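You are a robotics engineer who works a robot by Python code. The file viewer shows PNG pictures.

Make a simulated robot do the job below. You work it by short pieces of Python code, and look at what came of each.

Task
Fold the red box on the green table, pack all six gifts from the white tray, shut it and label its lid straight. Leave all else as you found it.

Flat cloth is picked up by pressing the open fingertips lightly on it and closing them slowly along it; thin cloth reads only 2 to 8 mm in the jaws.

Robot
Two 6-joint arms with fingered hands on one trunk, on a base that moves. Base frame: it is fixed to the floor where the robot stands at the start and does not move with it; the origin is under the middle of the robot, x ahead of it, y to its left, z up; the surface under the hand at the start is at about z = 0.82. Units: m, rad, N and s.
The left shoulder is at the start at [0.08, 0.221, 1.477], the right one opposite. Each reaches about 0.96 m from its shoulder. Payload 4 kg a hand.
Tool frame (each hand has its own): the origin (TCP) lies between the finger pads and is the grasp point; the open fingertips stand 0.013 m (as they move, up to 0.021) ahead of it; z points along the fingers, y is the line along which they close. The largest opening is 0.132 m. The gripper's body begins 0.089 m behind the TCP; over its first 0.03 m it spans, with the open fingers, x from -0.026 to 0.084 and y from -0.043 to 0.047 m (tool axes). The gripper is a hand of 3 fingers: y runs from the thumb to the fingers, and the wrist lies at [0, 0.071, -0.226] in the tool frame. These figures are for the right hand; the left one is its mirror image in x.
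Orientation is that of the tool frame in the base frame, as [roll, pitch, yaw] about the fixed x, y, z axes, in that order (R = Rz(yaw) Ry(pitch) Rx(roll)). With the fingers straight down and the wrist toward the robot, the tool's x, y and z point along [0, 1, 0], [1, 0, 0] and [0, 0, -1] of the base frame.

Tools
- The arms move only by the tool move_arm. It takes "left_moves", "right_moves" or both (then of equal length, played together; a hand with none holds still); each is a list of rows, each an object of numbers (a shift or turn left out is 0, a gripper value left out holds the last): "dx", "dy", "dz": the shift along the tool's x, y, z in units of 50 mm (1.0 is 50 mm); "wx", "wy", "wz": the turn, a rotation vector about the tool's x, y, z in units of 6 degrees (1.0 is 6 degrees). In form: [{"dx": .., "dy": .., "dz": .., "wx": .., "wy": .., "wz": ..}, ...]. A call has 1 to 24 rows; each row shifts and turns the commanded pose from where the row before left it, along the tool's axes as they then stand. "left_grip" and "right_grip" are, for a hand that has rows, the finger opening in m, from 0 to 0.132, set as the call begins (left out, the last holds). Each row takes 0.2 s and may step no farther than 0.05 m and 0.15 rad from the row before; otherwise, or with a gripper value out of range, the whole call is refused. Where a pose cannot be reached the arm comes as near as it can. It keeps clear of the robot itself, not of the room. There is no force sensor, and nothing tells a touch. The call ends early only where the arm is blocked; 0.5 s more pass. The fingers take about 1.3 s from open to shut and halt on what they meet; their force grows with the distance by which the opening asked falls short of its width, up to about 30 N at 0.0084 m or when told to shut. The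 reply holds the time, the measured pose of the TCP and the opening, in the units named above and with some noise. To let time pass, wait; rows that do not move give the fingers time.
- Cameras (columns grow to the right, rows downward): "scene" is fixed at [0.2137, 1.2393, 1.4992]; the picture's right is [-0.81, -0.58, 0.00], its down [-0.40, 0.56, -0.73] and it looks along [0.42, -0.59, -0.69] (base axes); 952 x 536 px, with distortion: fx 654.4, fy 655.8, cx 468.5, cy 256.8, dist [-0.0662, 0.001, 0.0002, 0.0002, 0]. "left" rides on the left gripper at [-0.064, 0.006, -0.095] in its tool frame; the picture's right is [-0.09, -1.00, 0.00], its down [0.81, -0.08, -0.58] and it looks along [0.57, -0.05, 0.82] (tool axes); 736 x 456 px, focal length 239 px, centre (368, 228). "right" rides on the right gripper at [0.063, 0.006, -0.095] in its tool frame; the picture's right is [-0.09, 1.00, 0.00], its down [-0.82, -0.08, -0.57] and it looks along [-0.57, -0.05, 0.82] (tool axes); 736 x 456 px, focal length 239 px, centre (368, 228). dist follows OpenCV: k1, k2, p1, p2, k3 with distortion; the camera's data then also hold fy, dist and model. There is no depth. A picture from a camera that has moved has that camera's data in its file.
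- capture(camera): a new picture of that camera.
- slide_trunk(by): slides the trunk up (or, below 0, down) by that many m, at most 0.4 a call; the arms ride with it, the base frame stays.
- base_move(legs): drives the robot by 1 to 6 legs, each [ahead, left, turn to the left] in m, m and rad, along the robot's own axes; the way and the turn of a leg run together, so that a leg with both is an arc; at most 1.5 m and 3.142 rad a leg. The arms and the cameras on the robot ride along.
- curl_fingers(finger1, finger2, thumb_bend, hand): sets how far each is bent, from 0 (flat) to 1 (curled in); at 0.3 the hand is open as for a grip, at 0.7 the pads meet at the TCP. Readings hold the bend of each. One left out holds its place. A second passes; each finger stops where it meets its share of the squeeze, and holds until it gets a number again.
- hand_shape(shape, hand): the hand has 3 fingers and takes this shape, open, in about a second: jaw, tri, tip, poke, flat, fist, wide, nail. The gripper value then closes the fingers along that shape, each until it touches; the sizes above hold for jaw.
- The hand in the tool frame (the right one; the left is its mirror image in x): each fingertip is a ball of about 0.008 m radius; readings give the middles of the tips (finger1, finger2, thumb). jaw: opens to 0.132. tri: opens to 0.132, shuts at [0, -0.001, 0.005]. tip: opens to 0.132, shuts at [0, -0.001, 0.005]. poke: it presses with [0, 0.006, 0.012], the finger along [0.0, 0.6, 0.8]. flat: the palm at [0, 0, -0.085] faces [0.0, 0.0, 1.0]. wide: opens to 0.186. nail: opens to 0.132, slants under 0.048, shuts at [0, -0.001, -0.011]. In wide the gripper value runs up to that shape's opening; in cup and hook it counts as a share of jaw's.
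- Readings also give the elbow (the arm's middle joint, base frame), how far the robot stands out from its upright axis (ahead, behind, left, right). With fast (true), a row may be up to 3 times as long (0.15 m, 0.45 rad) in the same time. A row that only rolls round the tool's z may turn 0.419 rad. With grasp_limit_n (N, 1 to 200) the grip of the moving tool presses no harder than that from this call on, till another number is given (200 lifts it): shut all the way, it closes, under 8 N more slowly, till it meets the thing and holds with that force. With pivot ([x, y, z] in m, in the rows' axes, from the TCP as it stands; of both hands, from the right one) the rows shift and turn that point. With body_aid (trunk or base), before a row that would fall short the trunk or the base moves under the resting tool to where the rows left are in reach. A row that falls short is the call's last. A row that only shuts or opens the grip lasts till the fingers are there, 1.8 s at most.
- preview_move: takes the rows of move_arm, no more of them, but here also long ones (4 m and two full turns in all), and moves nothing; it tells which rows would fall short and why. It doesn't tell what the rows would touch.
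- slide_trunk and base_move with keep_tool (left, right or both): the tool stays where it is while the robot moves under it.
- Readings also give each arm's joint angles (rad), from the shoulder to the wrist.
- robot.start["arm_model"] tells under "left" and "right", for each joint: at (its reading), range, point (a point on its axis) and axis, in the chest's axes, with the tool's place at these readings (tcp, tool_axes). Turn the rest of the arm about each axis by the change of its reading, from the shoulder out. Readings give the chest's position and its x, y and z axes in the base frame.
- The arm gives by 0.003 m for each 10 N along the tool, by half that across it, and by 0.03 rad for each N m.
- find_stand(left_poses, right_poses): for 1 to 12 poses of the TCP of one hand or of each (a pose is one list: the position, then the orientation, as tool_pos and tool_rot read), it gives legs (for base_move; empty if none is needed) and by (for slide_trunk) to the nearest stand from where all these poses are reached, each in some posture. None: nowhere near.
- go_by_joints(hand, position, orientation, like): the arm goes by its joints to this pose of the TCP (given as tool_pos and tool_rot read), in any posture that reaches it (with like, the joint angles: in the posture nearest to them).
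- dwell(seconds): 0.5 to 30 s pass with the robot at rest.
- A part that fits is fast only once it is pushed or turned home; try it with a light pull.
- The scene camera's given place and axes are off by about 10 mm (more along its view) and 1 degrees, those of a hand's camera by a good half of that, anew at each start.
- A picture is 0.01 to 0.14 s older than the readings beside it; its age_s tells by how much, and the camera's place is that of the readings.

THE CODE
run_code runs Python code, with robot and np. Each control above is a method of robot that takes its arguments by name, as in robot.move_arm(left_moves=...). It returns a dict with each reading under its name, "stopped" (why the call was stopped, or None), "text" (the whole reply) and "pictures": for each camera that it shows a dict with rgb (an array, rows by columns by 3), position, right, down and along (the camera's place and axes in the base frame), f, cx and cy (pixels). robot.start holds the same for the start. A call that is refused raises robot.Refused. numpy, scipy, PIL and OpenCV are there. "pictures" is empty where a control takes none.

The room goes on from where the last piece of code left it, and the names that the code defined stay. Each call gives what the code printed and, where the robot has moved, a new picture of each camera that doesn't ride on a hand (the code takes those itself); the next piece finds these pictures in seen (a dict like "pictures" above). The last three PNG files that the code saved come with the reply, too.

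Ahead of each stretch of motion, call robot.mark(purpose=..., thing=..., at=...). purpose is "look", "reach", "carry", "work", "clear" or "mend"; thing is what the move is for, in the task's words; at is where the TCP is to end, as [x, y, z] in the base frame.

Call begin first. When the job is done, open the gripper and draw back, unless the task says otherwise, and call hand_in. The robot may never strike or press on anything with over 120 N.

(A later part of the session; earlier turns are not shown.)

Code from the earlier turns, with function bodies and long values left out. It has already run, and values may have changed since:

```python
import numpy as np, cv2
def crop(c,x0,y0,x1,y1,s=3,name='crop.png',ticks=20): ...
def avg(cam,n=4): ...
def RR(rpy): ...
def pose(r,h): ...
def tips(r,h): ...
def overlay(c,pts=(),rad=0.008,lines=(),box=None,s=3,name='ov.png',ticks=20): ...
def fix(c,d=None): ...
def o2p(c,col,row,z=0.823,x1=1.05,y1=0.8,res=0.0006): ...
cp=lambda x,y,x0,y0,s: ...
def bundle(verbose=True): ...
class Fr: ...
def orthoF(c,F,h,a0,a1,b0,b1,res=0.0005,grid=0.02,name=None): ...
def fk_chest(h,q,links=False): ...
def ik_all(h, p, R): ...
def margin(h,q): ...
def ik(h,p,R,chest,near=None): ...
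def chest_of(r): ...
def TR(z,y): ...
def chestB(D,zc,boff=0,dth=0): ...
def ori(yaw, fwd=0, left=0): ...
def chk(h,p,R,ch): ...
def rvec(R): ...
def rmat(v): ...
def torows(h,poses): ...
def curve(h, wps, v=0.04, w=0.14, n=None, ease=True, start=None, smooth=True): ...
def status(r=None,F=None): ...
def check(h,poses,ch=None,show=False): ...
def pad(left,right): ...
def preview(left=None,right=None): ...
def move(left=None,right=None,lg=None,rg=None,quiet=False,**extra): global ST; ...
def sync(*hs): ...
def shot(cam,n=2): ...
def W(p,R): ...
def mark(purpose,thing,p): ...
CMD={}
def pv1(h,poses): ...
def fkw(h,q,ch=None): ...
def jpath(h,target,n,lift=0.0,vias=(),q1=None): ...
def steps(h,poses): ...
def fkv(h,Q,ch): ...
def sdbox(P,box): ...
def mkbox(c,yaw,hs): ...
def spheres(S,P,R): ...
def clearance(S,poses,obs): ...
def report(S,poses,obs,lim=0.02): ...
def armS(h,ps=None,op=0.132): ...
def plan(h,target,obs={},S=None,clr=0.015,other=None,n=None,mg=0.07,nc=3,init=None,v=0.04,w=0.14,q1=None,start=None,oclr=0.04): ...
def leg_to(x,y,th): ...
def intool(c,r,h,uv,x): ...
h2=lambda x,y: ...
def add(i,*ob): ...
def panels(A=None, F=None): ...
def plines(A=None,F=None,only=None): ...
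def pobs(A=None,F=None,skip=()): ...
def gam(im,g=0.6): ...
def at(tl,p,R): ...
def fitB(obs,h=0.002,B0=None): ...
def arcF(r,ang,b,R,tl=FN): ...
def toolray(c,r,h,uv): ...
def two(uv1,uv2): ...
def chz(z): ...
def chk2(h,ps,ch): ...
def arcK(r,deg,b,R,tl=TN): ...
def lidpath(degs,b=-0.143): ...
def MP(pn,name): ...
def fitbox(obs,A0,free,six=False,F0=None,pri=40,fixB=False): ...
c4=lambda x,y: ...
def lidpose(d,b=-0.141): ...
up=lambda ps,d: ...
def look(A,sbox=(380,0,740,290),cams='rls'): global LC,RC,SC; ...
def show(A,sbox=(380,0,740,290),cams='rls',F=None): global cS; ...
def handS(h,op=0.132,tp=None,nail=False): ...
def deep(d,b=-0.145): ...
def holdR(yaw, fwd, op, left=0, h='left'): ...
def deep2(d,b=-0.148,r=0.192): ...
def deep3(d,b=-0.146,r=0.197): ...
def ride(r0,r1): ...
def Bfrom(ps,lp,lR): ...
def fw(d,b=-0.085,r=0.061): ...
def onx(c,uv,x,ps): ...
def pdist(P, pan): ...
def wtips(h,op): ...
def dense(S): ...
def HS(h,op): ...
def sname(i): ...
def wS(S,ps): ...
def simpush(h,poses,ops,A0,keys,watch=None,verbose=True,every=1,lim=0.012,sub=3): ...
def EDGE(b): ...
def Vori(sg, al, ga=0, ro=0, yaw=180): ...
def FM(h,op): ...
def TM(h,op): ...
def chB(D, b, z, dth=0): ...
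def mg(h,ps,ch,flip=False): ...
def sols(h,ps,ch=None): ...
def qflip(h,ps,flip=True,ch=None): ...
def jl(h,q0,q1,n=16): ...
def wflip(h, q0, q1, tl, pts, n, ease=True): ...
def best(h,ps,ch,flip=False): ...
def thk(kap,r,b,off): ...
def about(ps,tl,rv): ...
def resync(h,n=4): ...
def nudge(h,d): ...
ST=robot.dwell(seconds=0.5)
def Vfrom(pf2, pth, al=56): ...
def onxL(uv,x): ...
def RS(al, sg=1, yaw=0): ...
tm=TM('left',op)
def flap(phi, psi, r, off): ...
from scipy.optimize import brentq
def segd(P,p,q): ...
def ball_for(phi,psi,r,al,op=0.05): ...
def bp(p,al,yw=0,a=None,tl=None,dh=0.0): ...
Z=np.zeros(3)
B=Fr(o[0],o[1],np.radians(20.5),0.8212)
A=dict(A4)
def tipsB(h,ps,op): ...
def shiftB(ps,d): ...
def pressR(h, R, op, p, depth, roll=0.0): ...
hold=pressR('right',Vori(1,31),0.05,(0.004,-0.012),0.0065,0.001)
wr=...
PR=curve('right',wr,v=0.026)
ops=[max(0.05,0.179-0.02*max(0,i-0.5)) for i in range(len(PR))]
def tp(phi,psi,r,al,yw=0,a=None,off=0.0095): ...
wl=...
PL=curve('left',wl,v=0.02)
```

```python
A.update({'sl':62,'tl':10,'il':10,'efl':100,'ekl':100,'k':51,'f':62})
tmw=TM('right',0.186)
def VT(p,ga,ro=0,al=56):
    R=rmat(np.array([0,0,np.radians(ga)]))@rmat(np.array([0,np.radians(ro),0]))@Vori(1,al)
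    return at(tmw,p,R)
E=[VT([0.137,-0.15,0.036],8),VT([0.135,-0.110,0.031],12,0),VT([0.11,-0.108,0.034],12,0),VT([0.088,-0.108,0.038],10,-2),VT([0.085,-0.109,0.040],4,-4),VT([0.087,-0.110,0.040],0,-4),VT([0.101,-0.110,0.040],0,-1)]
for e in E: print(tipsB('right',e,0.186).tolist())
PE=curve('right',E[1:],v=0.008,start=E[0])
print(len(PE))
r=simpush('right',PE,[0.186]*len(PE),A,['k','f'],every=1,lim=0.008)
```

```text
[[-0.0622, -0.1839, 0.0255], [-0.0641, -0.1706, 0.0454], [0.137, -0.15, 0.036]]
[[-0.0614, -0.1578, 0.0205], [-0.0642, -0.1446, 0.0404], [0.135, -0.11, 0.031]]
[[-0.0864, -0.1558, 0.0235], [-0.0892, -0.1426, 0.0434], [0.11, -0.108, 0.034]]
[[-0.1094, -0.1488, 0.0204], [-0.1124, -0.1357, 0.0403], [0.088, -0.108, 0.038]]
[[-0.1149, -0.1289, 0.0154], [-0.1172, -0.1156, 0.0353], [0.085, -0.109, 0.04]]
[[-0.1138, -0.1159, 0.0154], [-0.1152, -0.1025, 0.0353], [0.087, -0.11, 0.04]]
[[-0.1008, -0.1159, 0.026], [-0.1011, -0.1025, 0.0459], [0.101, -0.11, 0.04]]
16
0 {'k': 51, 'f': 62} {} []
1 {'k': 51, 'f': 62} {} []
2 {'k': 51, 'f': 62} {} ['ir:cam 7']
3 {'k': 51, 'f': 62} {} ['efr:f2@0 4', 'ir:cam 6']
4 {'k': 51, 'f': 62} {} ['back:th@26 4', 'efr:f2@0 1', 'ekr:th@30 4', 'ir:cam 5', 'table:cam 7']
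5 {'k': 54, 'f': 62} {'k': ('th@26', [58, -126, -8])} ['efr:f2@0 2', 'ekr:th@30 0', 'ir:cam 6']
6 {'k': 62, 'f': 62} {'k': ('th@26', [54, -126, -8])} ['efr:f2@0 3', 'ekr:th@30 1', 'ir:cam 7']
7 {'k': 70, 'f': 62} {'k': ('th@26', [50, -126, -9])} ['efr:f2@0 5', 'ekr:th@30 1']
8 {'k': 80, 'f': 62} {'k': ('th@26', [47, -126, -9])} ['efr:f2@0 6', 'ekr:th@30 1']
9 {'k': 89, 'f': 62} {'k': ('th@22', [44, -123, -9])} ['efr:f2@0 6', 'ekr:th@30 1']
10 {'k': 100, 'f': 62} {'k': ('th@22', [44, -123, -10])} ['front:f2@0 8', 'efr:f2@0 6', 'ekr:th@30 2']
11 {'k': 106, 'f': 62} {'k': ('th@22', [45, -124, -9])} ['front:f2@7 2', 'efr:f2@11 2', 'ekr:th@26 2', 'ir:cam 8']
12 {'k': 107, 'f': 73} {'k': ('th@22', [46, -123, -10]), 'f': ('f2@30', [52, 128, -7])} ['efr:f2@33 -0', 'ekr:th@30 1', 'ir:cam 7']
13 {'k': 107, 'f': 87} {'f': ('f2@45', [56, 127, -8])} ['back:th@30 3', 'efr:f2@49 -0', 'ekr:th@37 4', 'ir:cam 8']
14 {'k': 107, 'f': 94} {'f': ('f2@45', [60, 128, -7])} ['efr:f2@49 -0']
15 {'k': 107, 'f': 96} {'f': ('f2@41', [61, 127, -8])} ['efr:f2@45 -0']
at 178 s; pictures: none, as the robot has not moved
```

```python
def RSf(al,fw,sg=1,yw=0): return rmat(np.array([0,-np.radians(fw),0]))@RS(al,sg,yw)
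tm2=TM('left',0.095)
holdL=pressR('left',RSf(0,6),0.095,(-0.002,0.0),0.0075,0.002)
print(tipsB('left',holdL,0.095))
wl=[at(tm2,[-0.025,0.108,0.140],RSf(27,5)),at(tm2,[-0.022,0.126,0.180],RSf(20,12)),at(tm2,[-0.015,0.095,0.175],RSf(10,13)),at(tm2,[-0.005,0.064,0.09],RSf(2,9)),up(holdL,0.03),holdL]
PL=curve('left',wl,v=0.025)
check('left',PL); n=len(PL)
hp=CMD['right']
wr=[up(hp,0.03),at(Z,[0.004,-0.065,0.102],Vori(1,36)),at(Z,[0.012,-0.14,0.125],Vori(1,45)),at(Z,[0.025,-0.19,0.105],Vori(1,52))]
k0=5
PR=[hp]*k0+curve('right',wr,n=n-k0)
check('right',PR)
def handgap(pl,pr,ol,orr):
    a=wS(HS('left',ol),pl); b=wS(HS('right',orr),pr)
    a=np.asarray(a); b=np.asarray(b)
    d=np.linalg.norm(a[:,None,:3]-b[None,:,:3],axis=2)-a[:,None,3]-b[None,:,3]
    return d.min()
print(type(wS(HS('left',0.05),PL[0])), np.shape(wS(HS('left',0.05),PL[0])) if not isinstance(wS(HS('left',0.05),PL[0]),tuple) else 'tuple')
try: print([int(1000*handgap(l,r,0.095,0.05)) for l,r in zip(PL,PR)])
except Exception as e: print(e)
r=simpush('left',PL[4:],[0.095]*(n-4),A,[],every=1,lim=0.015)
r=simpush('right',PR[k0:],[0.05]*(n-k0),A,[],every=1,lim=0.015)
A9=dict(A); A9.update({'k':92,'f':92})
r=simpush('left',PL[-1:],[0.095],A9,[],every=1,lim=0.03)
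```

```text
[[-0.0079 -0.0555  0.0038]
 [ 0.016  -0.0554  0.0063]
 [ 0.0039  0.0555  0.0018]]
left 14 rows; margins [ 0.03 -0.01 -0.04 -0.06 -0.08 -0.07 -0.05 -0.02  0.02  0.06  0.12  0.18  0.25  0.29] max dq 0.14 end q [-0.46  0.51  0.84 -0.56 -1.72 -0.83]
right 14 rows; margins [0.27 0.27 0.27 0.27 0.27 0.24 0.24 0.3  0.37 0.46 0.56 0.66 0.77 0.82] max dq 0.19 end q [ 0.2   0.48  0.92 -2.04  1.14 -0.43]
<class 'numpy.ndarray'> (98, 4)
[44, 62, 80, 76, 52, 15, 0, 4, -5, 7, 35, 69, 100, 114]
0 {} {} []
1 {} {} []
2 {} {} []
3 {} {} []
4 {} {} []
5 {} {} []
6 {} {} []
7 {} {} []
8 {} {} ['base:th@0 4', 'table:th@0 6']
9 {} {} ['base:th@0 -8', 'table:th@0 -5']
0 {} {} ['base:th@0 10', 'table:th@0 12']
1 {} {} []
2 {} {} []
3 {} {} []
4 {} {} []
5 {} {} []
6 {} {} []
7 {} {} []
8 {} {} []
0 {} {} ['base:th@0 -8', 'front:cam 6', 'table:th@0 -5']
at 178 s; pictures: none, as the robot has not moved
```

```python
def pressG(h,R,op,p,depth,roll=0.0):
    T=wtips(h,op)
    def dz(x):
        RR=R@rmat(np.array([x,0,0])); z=(T@RR.T)[:,2]; return min(z[0],z[1])-z[2],RR
    x=brentq(lambda x:dz(x)[0]-roll,-0.4,0.4); RR=dz(x)[1]
    P=T@RR.T; i=int(P[1,2]<P[0,2]); mid=(T[i]+T[2])/2 if abs(P[0,2]-P[1,2])>0.002 else ((T[0]+T[1])/2+T[2])/2
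    return at(mid,[p[0],p[1],0.0103-depth],RR)
holdL=pressG('left',RS(0,1,-45),0.095,(0.010,0.005),0.008,0.003)
print(tipsB('left',holdL,0.095))
wl=[at(tm2,[-0.024,0.108,0.140],RSf(31,4,1,-8)),at(tm2,[-0.018,0.130,0.178],RSf(24,8,1,-22)),at(tm2,[0.005,0.105,0.176],RSf(12,6,1,-36)),at(tm2,[0.04,0.06,0.095],RSf(3,2,1,-44)),up(holdL,0.03),holdL]
PL=curve('left',wl,v=0.022)
check('left',PL); n=len(PL)
k0=4
PR=[hp]*k0+curve('right',wr,n=n-k0-1); PR.append(PR[-1])
print([int(1000*handgap(l,r,0.095,0.05)) for l,r in zip(PL,PR)])
r=simpush('left',PL[4:],[0.095]*(n-4),A,[],every=1,lim=0.015)
r=simpush('left',PL[-1:],[0.095],A9,[],every=1,lim=0.03)
print(np.round([tipsB('left',p,0.095)[2] for p in PL[:8]],3))
```

```text
[[-0.0377 -0.0257  0.0038]
 [-0.0207 -0.0427  0.0038]
 [ 0.0492  0.0442  0.0008]]
left 16 rows; margins [0.04 0.03 0.02 0.03 0.06 0.11 0.16 0.22 0.28 0.33 0.39 0.44 0.49 0.55 0.6  0.63] max dq 0.14 end q [-0.45  0.41  1.   -0.67 -1.37 -1.57]
[44, 66, 86, 99, 89, 66, 51, 40, 34, 35, 50, 68, 88, 109, 123, 126]
0 {} {} []
1 {} {} []
2 {} {} []
3 {} {} []
4 {} {} []
5 {} {} []
6 {} {} []
7 {} {} []
8 {} {} []
9 {} {} []
10 {} {} ['base:th@0 2', 'table:th@0 4']
11 {} {} ['base:th@0 -8', 'table:th@0 -7']
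0 {} {} ['base:th@0 -8', 'back:th@67 14', 'lid:th@79 20', 'table:th@0 -7']
[[-0.025  0.093  0.121]
 [-0.024  0.107  0.139]
 [-0.022  0.121  0.16 ]
 [-0.019  0.13   0.177]
 [-0.011  0.125  0.18 ]
 [ 0.     0.111  0.178]
 [ 0.011  0.097  0.168]
 [ 0.019  0.086  0.152]]
at 178 s; pictures: none, as the robot has not moved
```

```python
mark('reach','base of the red box (hold it down)',PL[-1][0])
move(left=PL,right=PR,lg=0.095)
look(A,(440,60,920,470),'rls')
```

```text
left tcp [0.0126 0.003  0.0152] err [ 2.8 -1.7  8.4] [ 1.1 -1.1  0.5] open 0.0943 wide q [-0.46  0.4   1.03 -0.7  -1.4  -1.55]
   tips [[-0.0355, -0.0291, 0.0111], [-0.0186, -0.0447, 0.0108], [0.0529, 0.0438, 0.0101]]
right tcp [ 0.0244 -0.1895  0.1062] err [-0.6  0.5  1.2] [-0.   0.1 -0.1] open 0.0512 wide q [ 0.2   0.46  0.95 -2.04  1.14 -0.42]
   tips [[-0.0084, -0.193, 0.0931], [-0.0075, -0.1781, 0.1128], [0.0589, -0.1863, 0.1035]]
t 182.7 stopped None chest z 1.4768
at 183 s; pictures: scene, r.png, l.png, s.png
```

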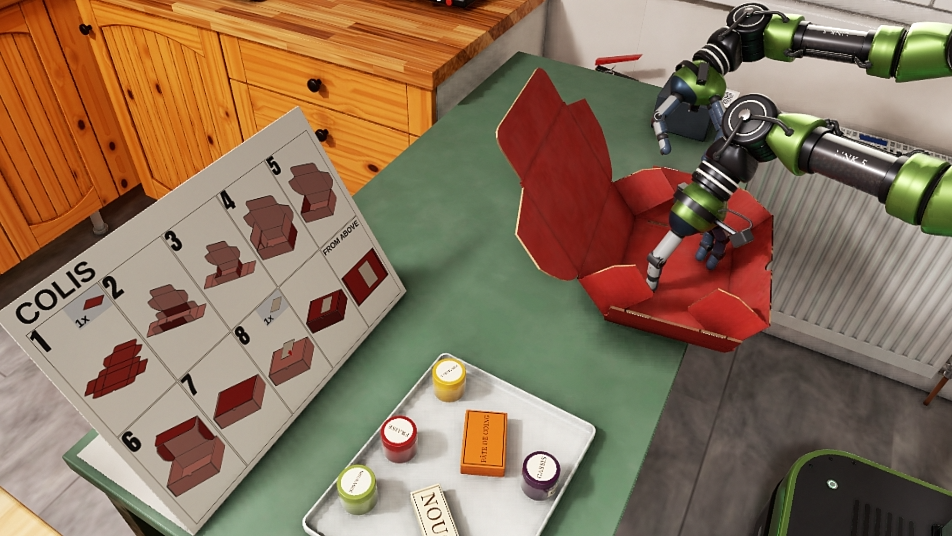

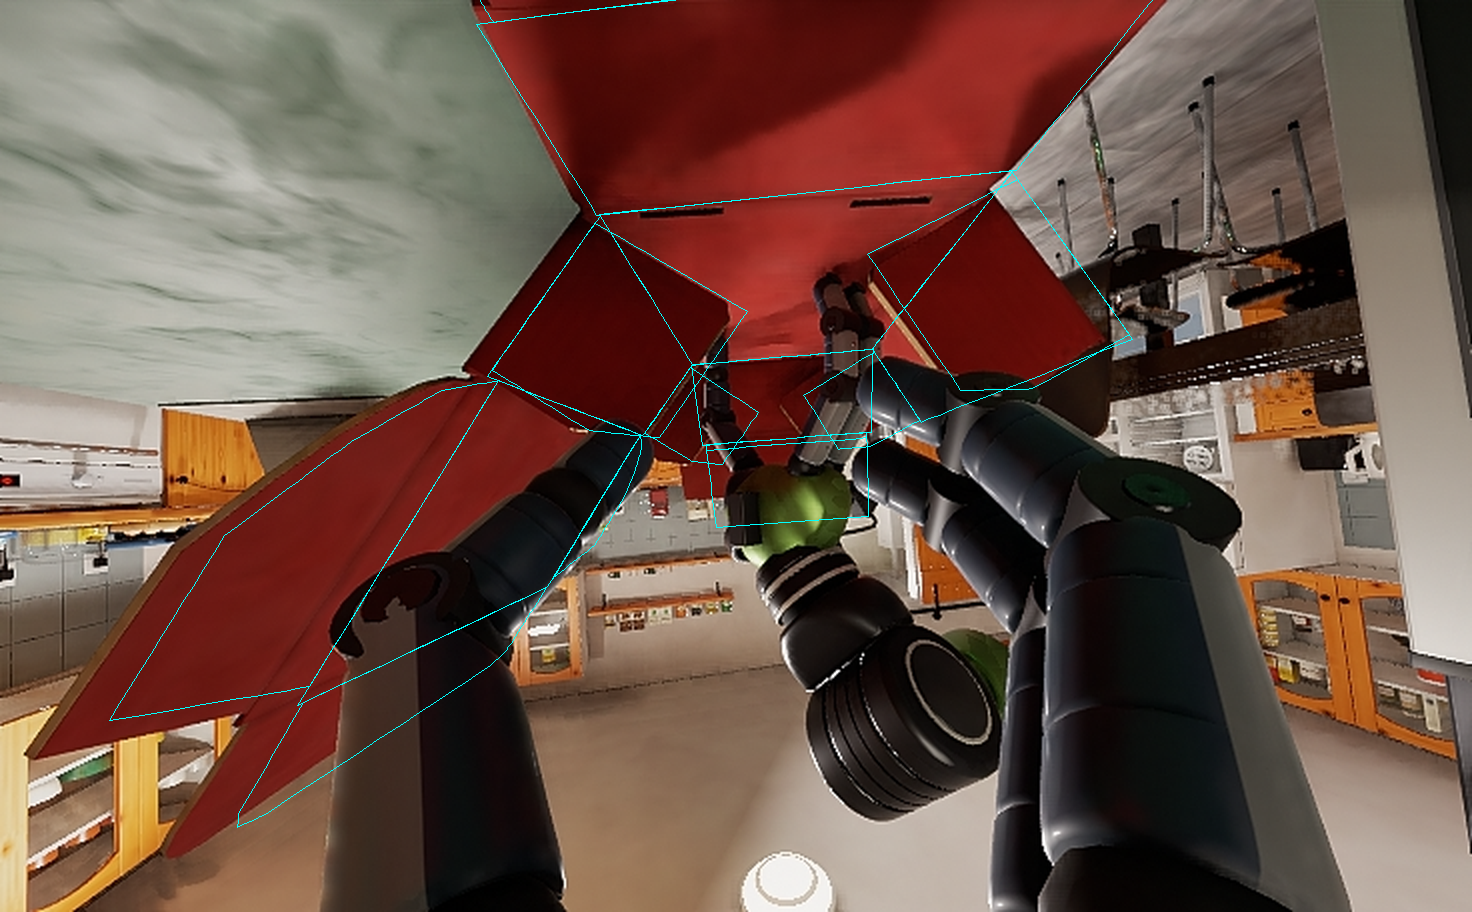

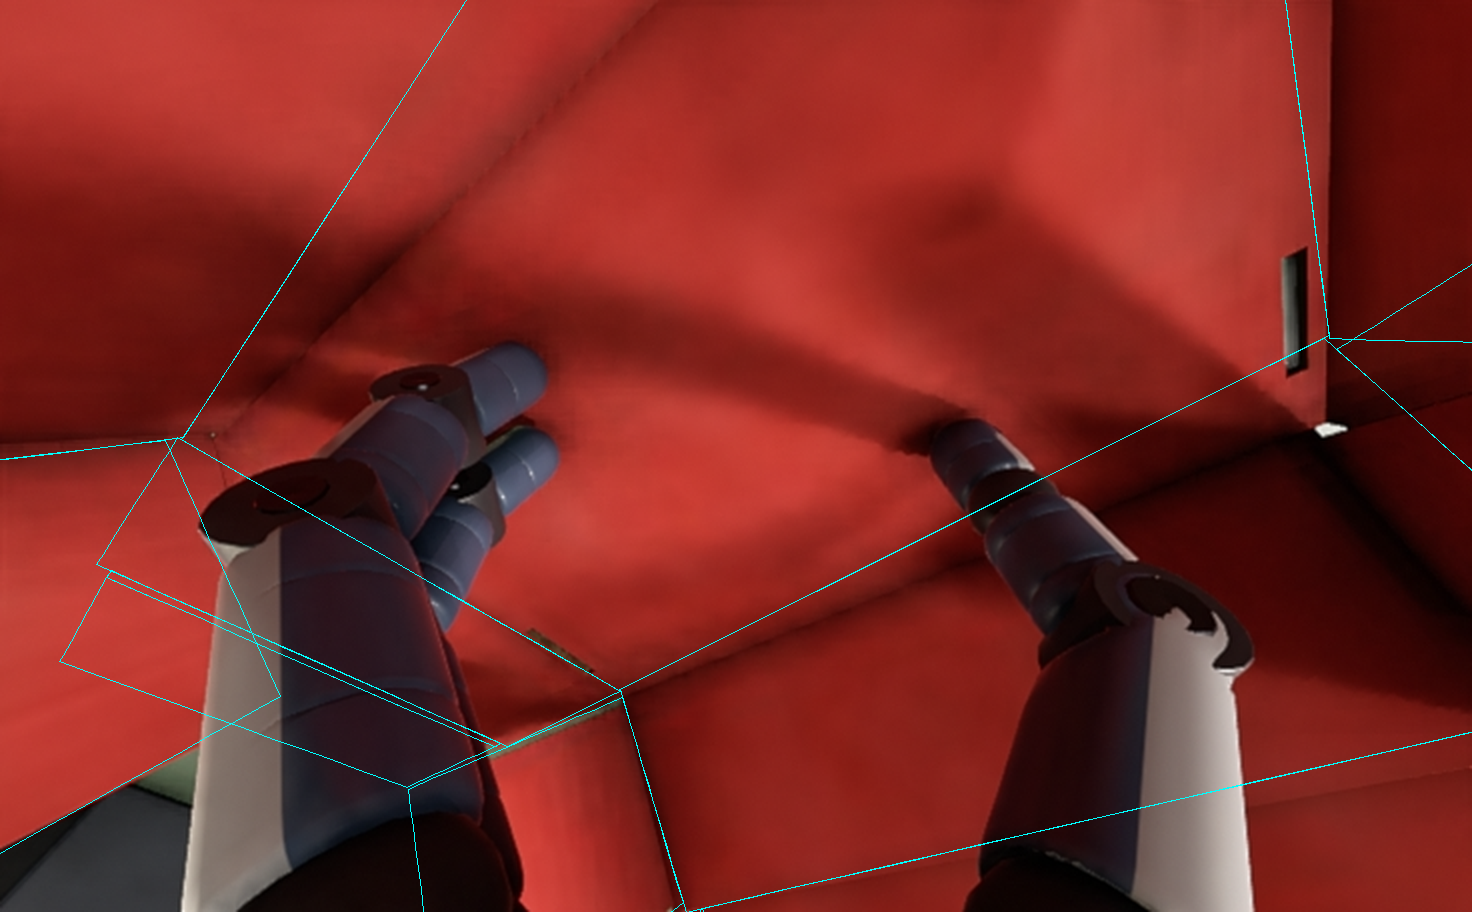

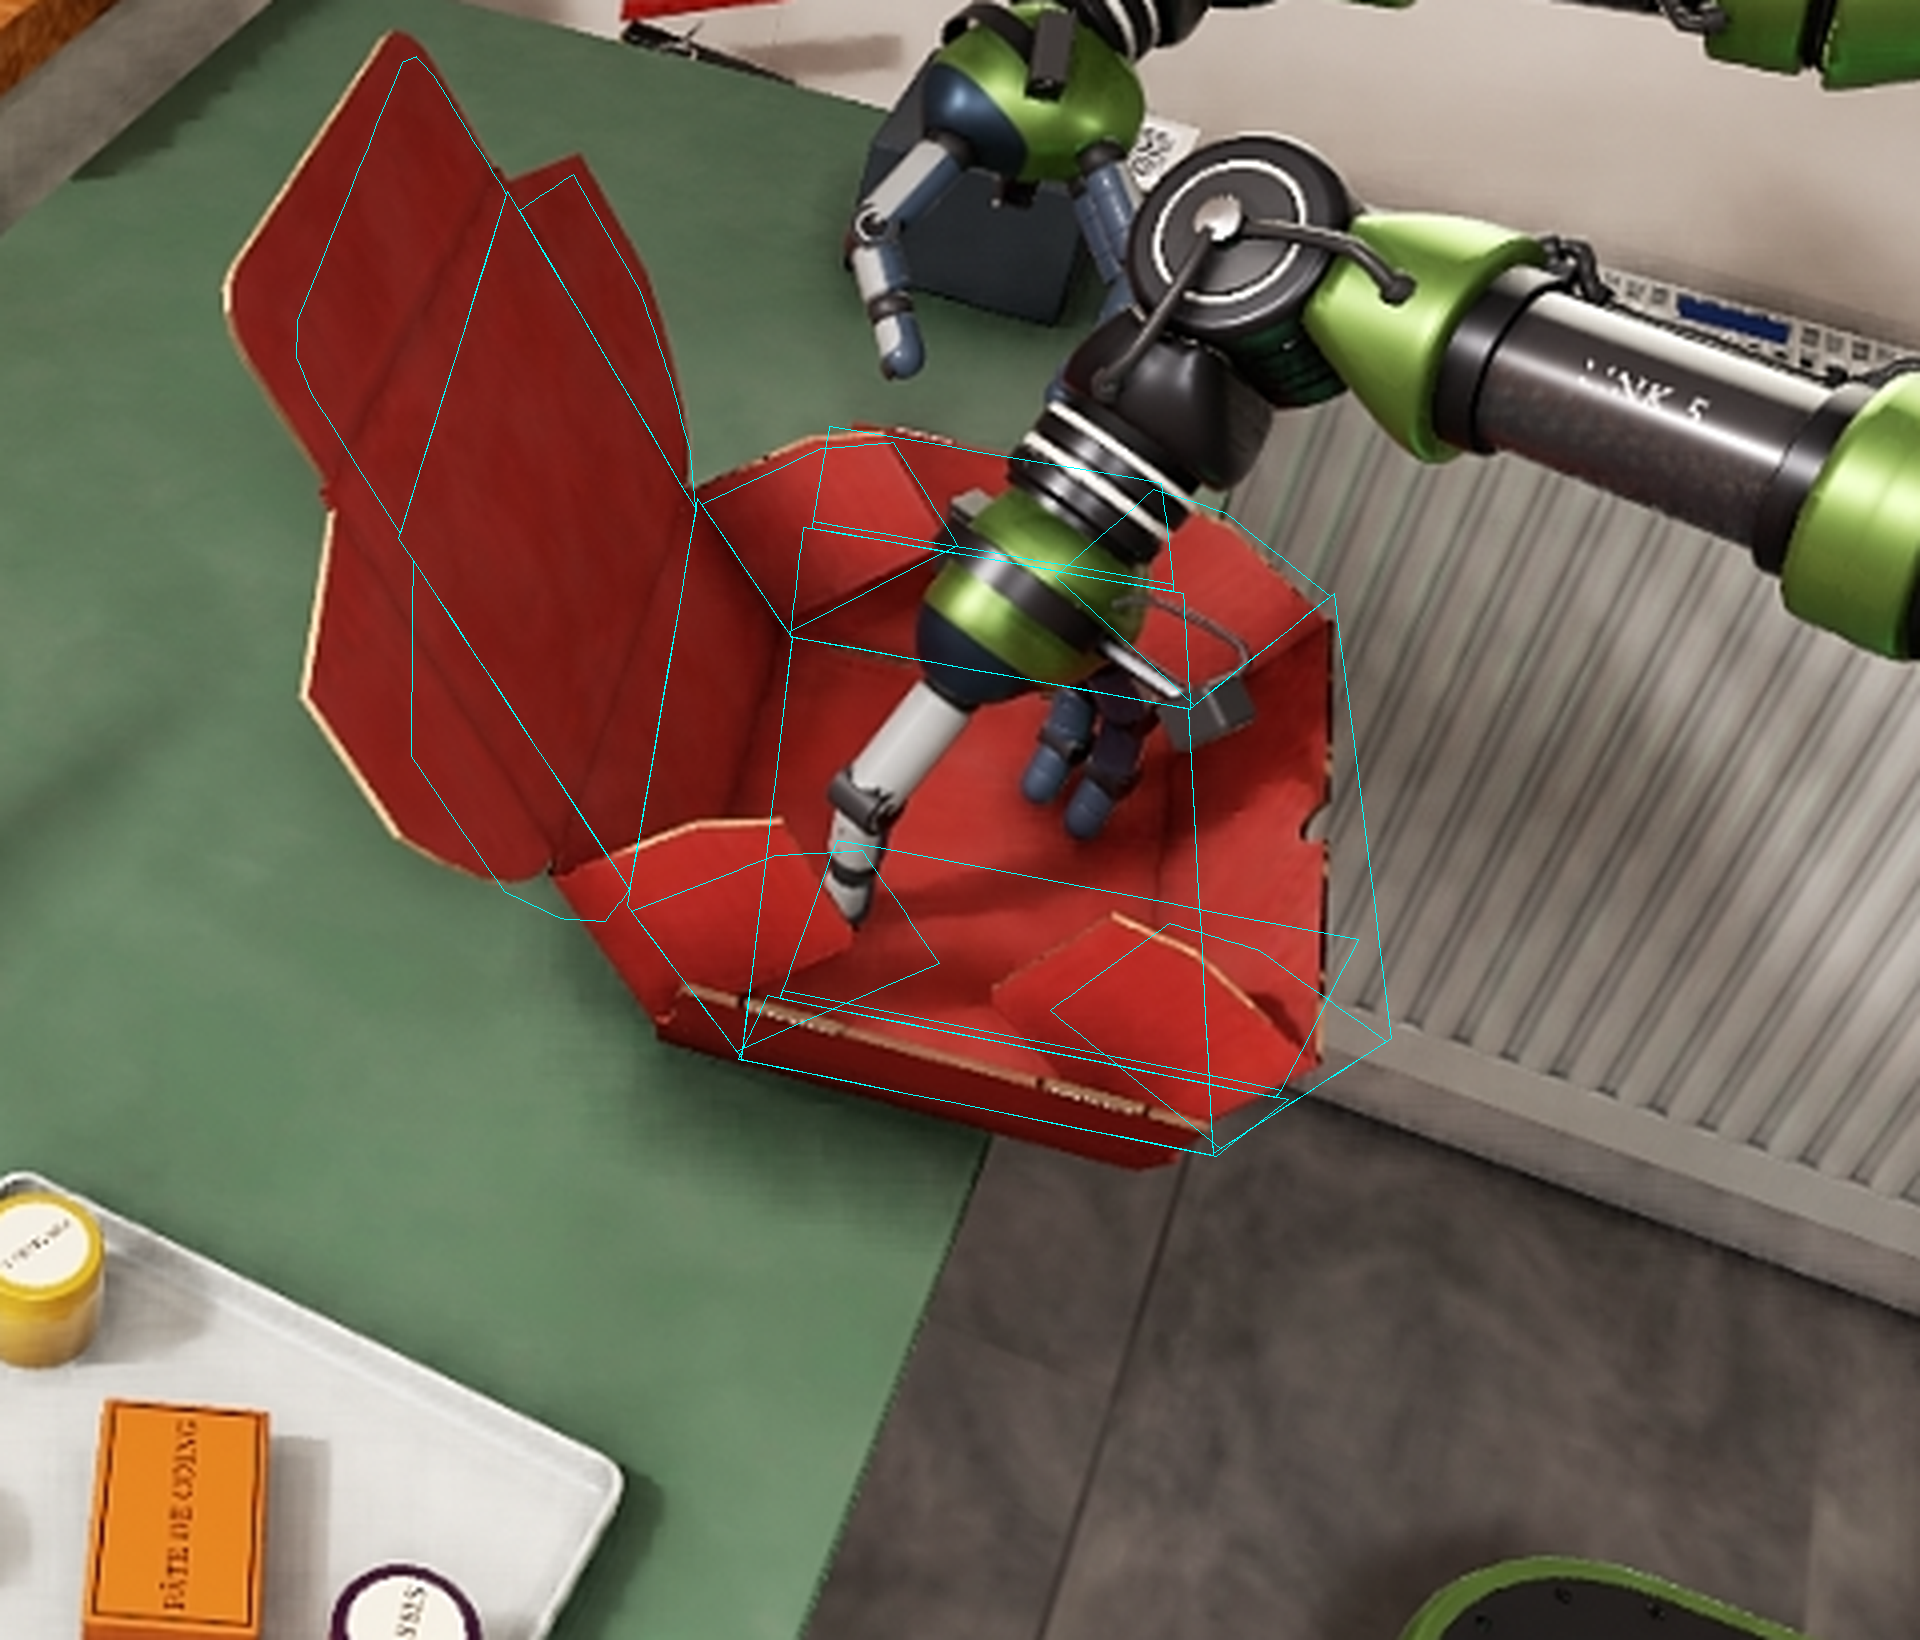

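```python
obs=[(RC,h2(682,213),'rf'),(RC,h2(890,202),'rn'),(LC,h2(1295,311),'lf'),
 (SC,cS(1210,1128),('il',0.0775,0.0755)),(SC,cS(680,992),('il',0.0775,-0.0755)),
 (SC,cS(1322,1065),('front',0.078,-0.1215)),(SC,cS(1335,622),('front',0.078,0.1215)),(SC,cS(552,875),('back',0.079,0.1215)),(SC,cS(690,488),('back',0.079,-0.1215)),
 (SC,cS(1113,915),('efl',0.077,0.059)),(SC,cS(782,821),('ekl',0.077,-0.059)),(SC,cS(660,1038),('sl',0.08,-0.082)),(SC,cS(1175,1160),('sl',0.08,0.082)),
 (RC,h2(1108,343),('front',0.078,0.1215)),(RC,h2(466,368),('back',0.079,-0.1215)),(RC,h2(27,752),('dr',0.07,0.125))]
A3=dict(A); A3.update({'sl':50,'tl':5,'il':5})
F,A4=fitbox(obs,A3,['f','k','sl','il','efl','ekl','lid'],pri=400)
print(np.round(B.l(F.o),4))
B=Fr(F.o[0],F.o[1],F.th,0.8212); A=dict(A4)
show(A,(440,60,920,470),'rs')
status()
print([ (b,round(float(EDGE(b)),4)) for b in (-0.28,-0.12,0,0.13,0.2,0.29,0.42)])
```

```text
Fr(0.3570,0.4671,15.20 deg) h,roll,pitch -0.0 [-0.  0.] {'k': 49.9, 'lid': 4.8, 'f': 57.0, 'efr': 72.4, 'ekr': 78.8, 'efl': 100.6, 'ekl': 101.8, 'sl': 45.7, 'tl': 5.0, 'il': 4.3}
  res [1.  2.3 1.8 0.8 1.4 1.2 0.2 1.1 0.8 1.4 0.1 2.3 2.2 1.4 2.  0.2]
[ 0.0154  0.0024 -0.    ]
left tcp [-0.0029  0.0003  0.0152] err [ 3.  -1.5  8.4] [ 1.2 -1.   0.5] open 0.0943 wide q [-0.46  0.4   1.03 -0.7  -1.4  -1.55]
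   tips [[-0.0478, -0.0361, 0.0111], [-0.0295, -0.05, 0.0108], [0.0334, 0.0447, 0.0101]]
right tcp [ 0.0267 -0.1903  0.1062] err [-0.6  0.4  1.2] [-0.   0.1 -0.1] open 0.0512 wide q [ 0.2   0.46  0.95 -2.04  1.14 -0.42]
   tips [[-0.0057, -0.1968, 0.0931], [-0.0061, -0.1819, 0.1128], [0.0607, -0.1839, 0.1035]]
t 182.7 stopped None chest z 1.4768
[(-0.28, -0.0917), (-0.12, -0.0695), (0, -0.0529), (0.13, -0.0348), (0.2, -0.0251), (0.29, -0.0127), (0.42, 0.0054)]
at 183 s; pictures: r.png, s.png
```

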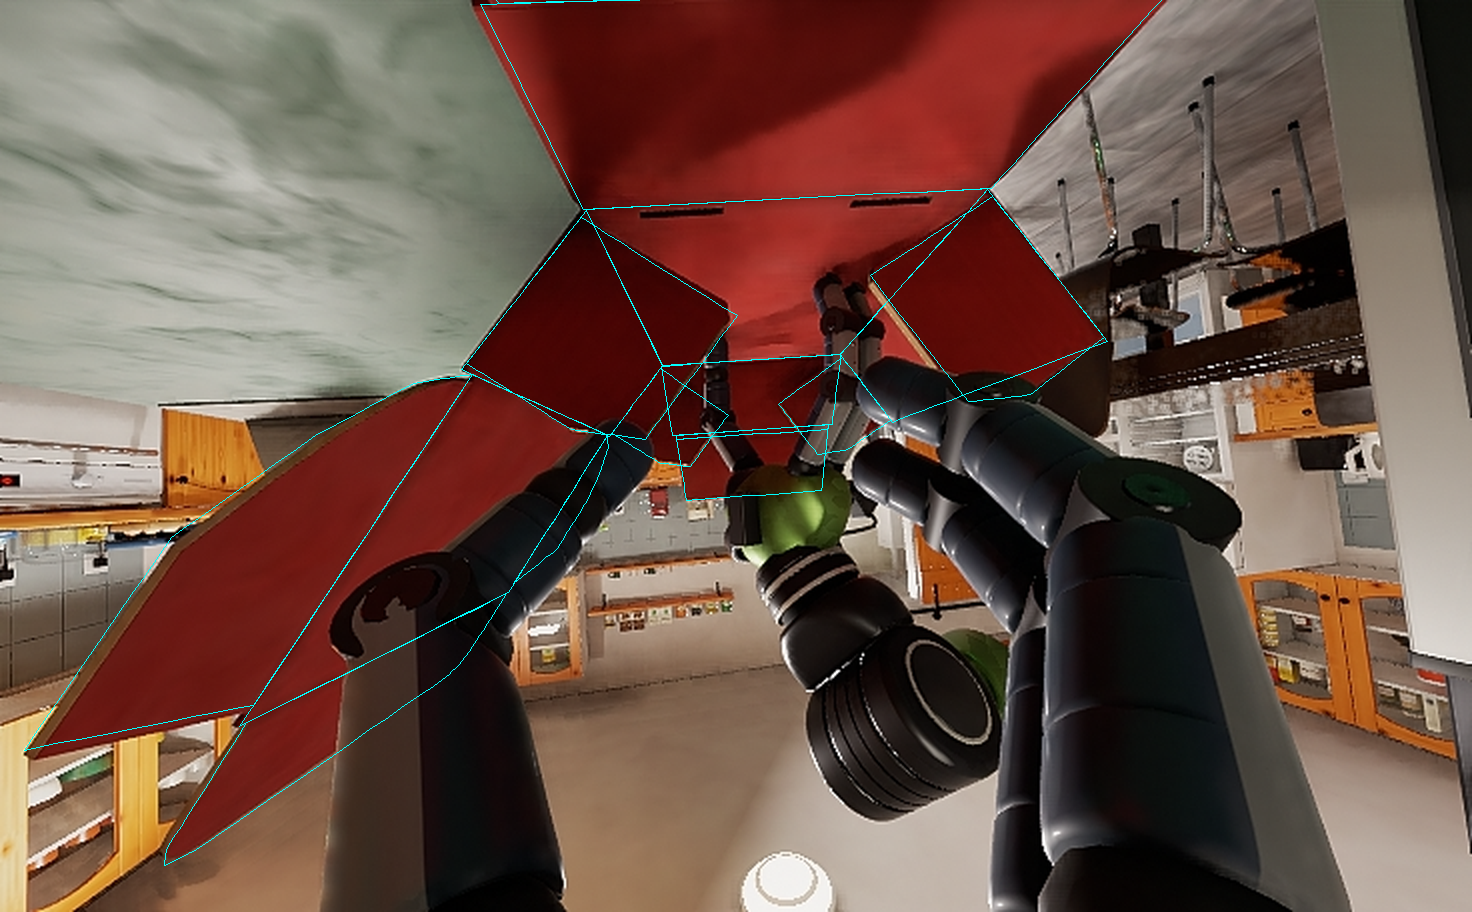

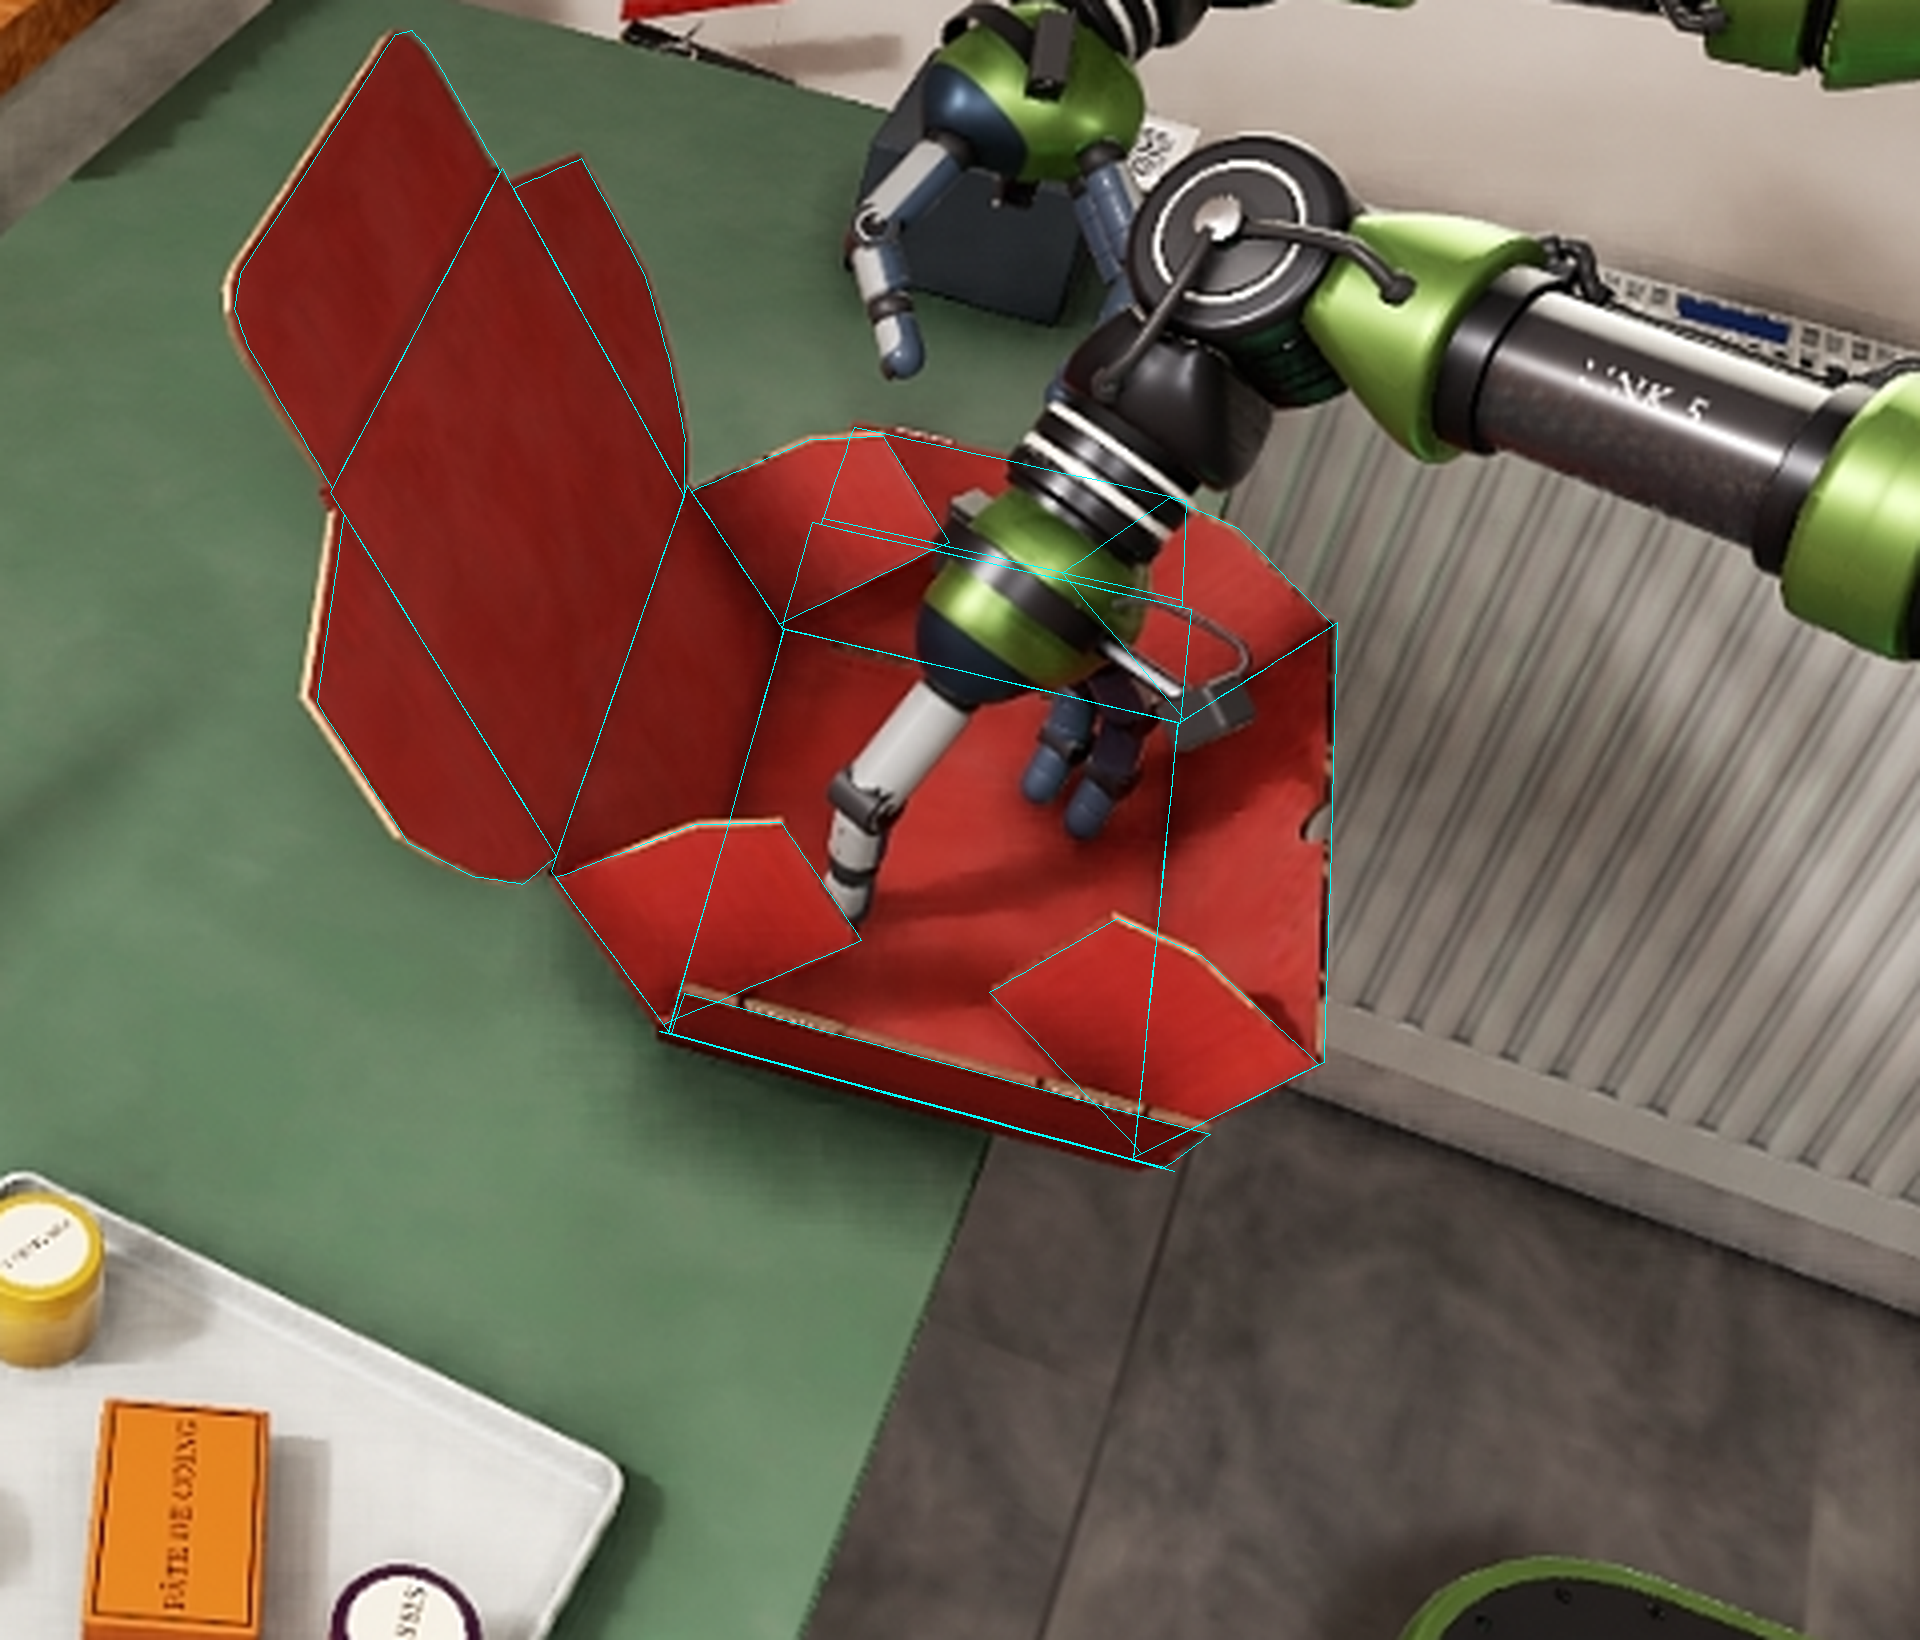

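```python
AL=51
E=[VT([0.138,-0.150,0.040],10,0,AL),VT([0.137,-0.114,0.031],12,0,AL),VT([0.113,-0.113,0.035],12,-3,AL),VT([0.096,-0.114,0.041],10,-8,AL),VT([0.094,-0.116,0.043],4,-10,AL),VT([0.094,-0.116,0.043],0.5,-10,AL),VT([0.097,-0.115,0.042],0.5,-4.5,AL),VT([0.101,-0.114,0.041],1,-1,AL)]
for e in E: print(tipsB('right',e,0.186).tolist())
PE=curve('right',E[1:],v=0.007,w=0.05,start=E[0])
print(len(PE))
r=simpush('right',PE,[0.186]*len(PE),A,['k','f'],every=1,lim=0.006)
PA=curve('right',[at(Z,[0.034,-0.185,0.07],rmat(np.array([0,0,0.09]))@Vori(1,AL)),E[0]],n=7)
r=simpush('right',PA,[min(0.186,0.05+0.021*(i+1)) for i in range(7)],A,[],every=1,lim=0.015)
check('right',PA+PE)
```

```text
[[-0.0598, -0.1917, 0.03], [-0.0624, -0.1769, 0.0487], [0.138, -0.15, 0.04]]
[[-0.0592, -0.1626, 0.021], [-0.0623, -0.1479, 0.0397], [0.137, -0.114, 0.031]]
[[-0.0824, -0.1615, 0.0145], [-0.0865, -0.1469, 0.0331], [0.113, -0.113, 0.035]]
[[-0.0985, -0.1552, 0.003], [-0.1036, -0.1407, 0.0215], [0.096, -0.114, 0.041]]
[[-0.1022, -0.1365, -0.0019], [-0.1065, -0.1217, 0.0165], [0.094, -0.116, 0.043]]
[[-0.1031, -0.1245, -0.0019], [-0.1065, -0.1094, 0.0165], [0.094, -0.116, 0.043]]
[[-0.1035, -0.1235, 0.0162], [-0.1051, -0.1084, 0.0348], [0.097, -0.115, 0.042]]
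[[-0.1006, -0.1243, 0.0275], [-0.1012, -0.1092, 0.0462], [0.101, -0.114, 0.041]]
19
0 {'k': 50, 'f': 57} {} []
1 {'k': 50, 'f': 57} {} []
2 {'k': 50, 'f': 57} {} []
3 {'k': 50, 'f': 57} {} []
4 {'k': 50, 'f': 57} {} ['efr:f2@0 5']
5 {'k': 50, 'f': 57} {} ['back:th@22 2', 'efr:f2@0 4', 'ekr:th@26 3']
6 {'k': 53, 'f': 57} {'k': ('th@18', [58, -125, -9])} ['efr:f2@0 5', 'ekr:th@26 0']
7 {'k': 59, 'f': 57} {'k': ('th@18', [54, -125, -9])} ['ekr:th@26 0']
8 {'k': 67, 'f': 57} {'k': ('th@18', [50, -125, -9])} ['ekr:th@26 1', 'sr:f1@0 5']
9 {'k': 76, 'f': 57} {'k': ('th@18', [48, -125, -9])} ['ekr:th@26 1', 'sr:f1@0 3']
10 {'k': 85, 'f': 57} {'k': ('th@18', [47, -125, -9])} ['ekr:th@22 1', 'sr:f1@7 5']
11 {'k': 91, 'f': 57} {'k': ('th@15', [46, -124, -9])} ['ekr:th@22 1', 'sr:f1@18 6']
12 {'k': 92, 'f': 57} {'k': ('th@15', [46, -125, -9])} ['front:f2@0 5', 'efr:f2@7 4', 'ekr:th@22 1', 'sr:f1@22 6']
13 {'k': 94, 'f': 61} {'k': ('th@15', [47, -125, -9]), 'f': ('f2@11', [29, 127, -7])} ['efr:f2@15 -1', 'ekr:th@22 1']
14 {'k': 95, 'f': 78} {'k': ('th@18', [48, -126, -8]), 'f': ('f2@30', [33, 127, -8])} ['efr:f2@37 -0', 'ekr:th@22 1']
15 {'k': 95, 'f': 84} {'f': ('f2@33', [39, 127, -8])} ['back:th@18 1', 'efr:f2@41 -0', 'ekr:th@26 1']
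16 {'k': 95, 'f': 87} {'f': ('f2@33', [48, 127, -8])} ['back:th@22 3', 'efr:f2@41 -0', 'ekr:th@26 3']
17 {'k': 95, 'f': 91} {'f': ('f2@33', [56, 127, -8])} ['back:th@22 5', 'efr:f2@41 -0', 'ekr:th@30 5']
18 {'k': 95, 'f': 92} {'f': ('f2@33', [60, 127, -8])} ['efr:f2@37 -0']
0 {} {} []
1 {} {} []
2 {} {} []
3 {} {} []
4 {} {} []
5 {} {} []
6 {} {} []
right 26 rows; margins [ 0.83  0.8   0.72  0.59  0.42 -9.   -9.   -9.   -9.   -9.   -9.   -9.   -9.   -9.    0.23  0.42  0.55  0.63  0.71  0.78  0.84  0.89  0.91  0.93  0.92  0.89] max dq 0.20 end q [ 0.04  0.32  0.95 -1.97  0.87 -0.48]
at 183 s; pictures: none, as the robot has not moved
```

```python
ch=chest_of(ST); print(type(ch), ch if not isinstance(ch,tuple) else (ch[0],))
def chz(dz): return (ch[0]+np.array([0,0,dz]),ch[1])
for al in (51,45,40):
  for dz in (0,-0.04):
    print(al,dz,best('right',VT([0.135,-0.114,0.031],12,0,al),chz(dz),True),'|',best('right',VT([0.135,-0.114,0.031],12,-4,al),chz(dz),True),'|',best('right',VT([0.101,-0.114,0.041],1,-1,al),chz(dz),True))
```

```text
<class 'tuple'> (array([-0.2111,  0.3386,  1.4768]),)
51 0 far | far | [ 0.04  0.33  0.92 -1.96  0.86 -0.5 ] m=0.89
51 -0.04 [ 0.07  0.6   0.58 -1.94  1.03 -0.65] m=0.54 | [ 0.07  0.6   0.55 -1.86  1.02 -0.77] m=0.51 | [ 0.04  0.28  1.12 -2.06  0.92 -0.32] m=0.80
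45 0 [ 0.04  0.69  0.32 -1.9   0.9  -0.86] m=0.29 | far | [ 0.01  0.3   1.03 -2.11  0.83 -0.4 ] m=0.75
45 -0.04 [ 0.04  0.53  0.76 -2.08  1.01 -0.55] m=0.72 | [ 0.05  0.51  0.75 -2.    0.98 -0.66] m=0.72 | [ 0.01  0.26  1.2  -2.21  0.91 -0.25] m=0.66
40 0 [ 0.02  0.57  0.59 -2.07  0.89 -0.69] m=0.56 | [ 0.03  0.56  0.58 -1.98  0.87 -0.81] m=0.55 | [-0.02  0.27  1.1  -2.24  0.81 -0.32] m=0.62
40 -0.04 [ 0.02  0.49  0.87 -2.19  1.   -0.49] m=0.68 | [ 0.03  0.46  0.87 -2.11  0.96 -0.59] m=0.75 | [-0.02  0.24  1.26 -2.33  0.9  -0.19] m=0.53
at 183 s; pictures: none, as the robot has not moved
```

```python
E=[VT([0.137,-0.150,0.044],9,0,41),VT([0.137,-0.1165,0.036],11,0,41),VT([0.113,-0.1165,0.042],11,-4,46),VT([0.0935,-0.117,0.048],9,-10,51),VT([0.092,-0.118,0.048],2.8,-12,52),VT([0.097,-0.116,0.043],1.9,-6,54),VT([0.101,-0.114,0.038],1.5,0,56)]
for e in E: print(tipsB('right',e,0.186).tolist())
PA=curve('right',[at(Z,[0.034,-0.185,0.072],rmat(np.array([0,0,0.09]))@Vori(1,45)),E[0]],n=7)
PB=curve('right',E[1:4],v=0.009,w=0.05,start=E[0])
PC=curve('right',E[4:5],n=4,start=E[3])
PD=curve('right',E[5:],n=8,start=E[4])
r=simpush('right',PB+PC+PD,[0.186]*len(PB+PC+PD),A,['k','f'],every=1,lim=0.006)
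check('right',PA+PB+PC+PD); print(len(PA),len(PB))
print([int(1000*handgap(CMD['left'],r,0.095,0.186)) for r in PB+PC+PD])
Ak=dict(A); Ak.update({'k':93,'f':92}); r=simpush('left',[pose(ST,'left')],[0.095],Ak,[],every=1,lim=0.03)
```

```text
[[-0.0612, -0.1899, 0.0354], [-0.064, -0.172, 0.0511], [0.137, -0.15, 0.044]]
[[-0.0597, -0.1633, 0.0274], [-0.0631, -0.1455, 0.0431], [0.137, -0.1165, 0.036]]
[[-0.0827, -0.1623, 0.0186], [-0.0871, -0.1462, 0.0358], [0.113, -0.1165, 0.042]]
[[-0.1002, -0.1545, 0.0031], [-0.1058, -0.1401, 0.0215], [0.0935, -0.117, 0.048]]
[[-0.1029, -0.1341, -0.0038], [-0.1076, -0.1196, 0.0146], [0.092, -0.118, 0.048]]
[[-0.1025, -0.1289, 0.0116], [-0.105, -0.1148, 0.031], [0.097, -0.116, 0.043]]
[[-0.1008, -0.1252, 0.0275], [-0.1011, -0.1118, 0.0474], [0.101, -0.114, 0.038]]
0 {'k': 50, 'f': 57} {} []
1 {'k': 50, 'f': 57} {} []
2 {'k': 50, 'f': 57} {} []
3 {'k': 50, 'f': 57} {} ['back:th@18 4', 'efr:f2@0 2', 'ekr:th@26 4', 'dr:th@41 5']
4 {'k': 52, 'f': 57} {'k': ('th@18', [66, -127, -8])} ['efr:f2@0 2', 'ekr:th@26 -0']
5 {'k': 59, 'f': 57} {'k': ('th@18', [61, -127, -7])} ['efr:f2@0 5', 'ekr:th@22 0']
6 {'k': 66, 'f': 57} {'k': ('th@15', [56, -125, -9])} ['ekr:th@22 0']
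7 {'k': 75, 'f': 57} {'k': ('th@15', [54, -125, -9])} ['ekr:th@22 1']
8 {'k': 82, 'f': 57} {'k': ('th@15', [53, -126, -9])} ['ekr:th@22 1']
9 {'k': 89, 'f': 57} {'k': ('th@15', [52, -126, -8])} ['ekr:th@18 1']
10 {'k': 92, 'f': 57} {'k': ('th@11', [51, -124, -9])} ['ekr:th@18 1']
11 {'k': 92, 'f': 57} {} ['back:th@11 0', 'ekr:th@18 1']
12 {'k': 93, 'f': 57} {} ['front:f2@3 5', 'back:th@11 -0', 'efr:f2@7 4', 'ekr:th@18 0']
13 {'k': 94, 'f': 57} {} ['front:f2@11 1', 'back:th@11 0', 'efr:f2@15 -0', 'ekr:th@18 0']
14 {'k': 94, 'f': 60} {'f': ('f2@15', [29, 128, -7])} ['back:th@11 0', 'efr:f2@18 -1', 'ekr:th@18 0']
15 {'k': 94, 'f': 64} {'f': ('f2@15', [30, 127, -8])} ['back:th@15 0', 'efr:f2@22 -0', 'ekr:th@18 1']
16 {'k': 94, 'f': 71} {'f': ('f2@18', [34, 128, -7])} ['back:th@15 1', 'efr:f2@22 -0', 'ekr:th@22 2']
17 {'k': 94, 'f': 76} {'f': ('f2@18', [37, 126, -8])} ['back:th@18 2', 'efr:f2@26 -0', 'ekr:th@22 3']
18 {'k': 94, 'f': 81} {'f': ('f2@22', [42, 127, -8])} ['back:th@18 3', 'efr:f2@26 -0', 'ekr:th@22 4']
19 {'k': 94, 'f': 84} {'f': ('f2@22', [45, 126, -8])} ['back:th@18 4', 'efr:f2@30 0', 'ekr:th@26 5']
20 {'k': 94, 'f': 87} {'f': ('f2@22', [49, 126, -9])} ['back:th@22 5', 'efr:f2@30 -0']
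21 {'k': 94, 'f': 89} {'f': ('f2@26', [54, 127, -8])} ['efr:f2@30 0']
22 {'k': 94, 'f': 90} {} ['front:f2@26 0', 'efr:f2@30 0']
right 30 rows; margins [0.81 0.77 0.74 0.74 0.75 0.71 0.69 0.68 0.66 0.63 0.62 0.64 0.68 0.71 0.74 0.75 0.76 0.75 0.77 0.81 0.84 0.85 0.85 0.85 0.84 0.83 0.82 0.81 0.8  0.79] max dq 0.06 end q [ 0.06  0.37  0.83 -1.86  0.91 -0.55]
7 11
[104, 97, 90, 83, 83, 86, 90, 92, 94, 96, 97, 95, 91, 86, 84, 83, 81, 79, 77, 76, 75, 74, 74]
0 {} {} ['base:f1@0 1', 'front:f1@67 20', 'table:f1@0 3']
at 183 s; pictures: none, as the robot has not moved
```

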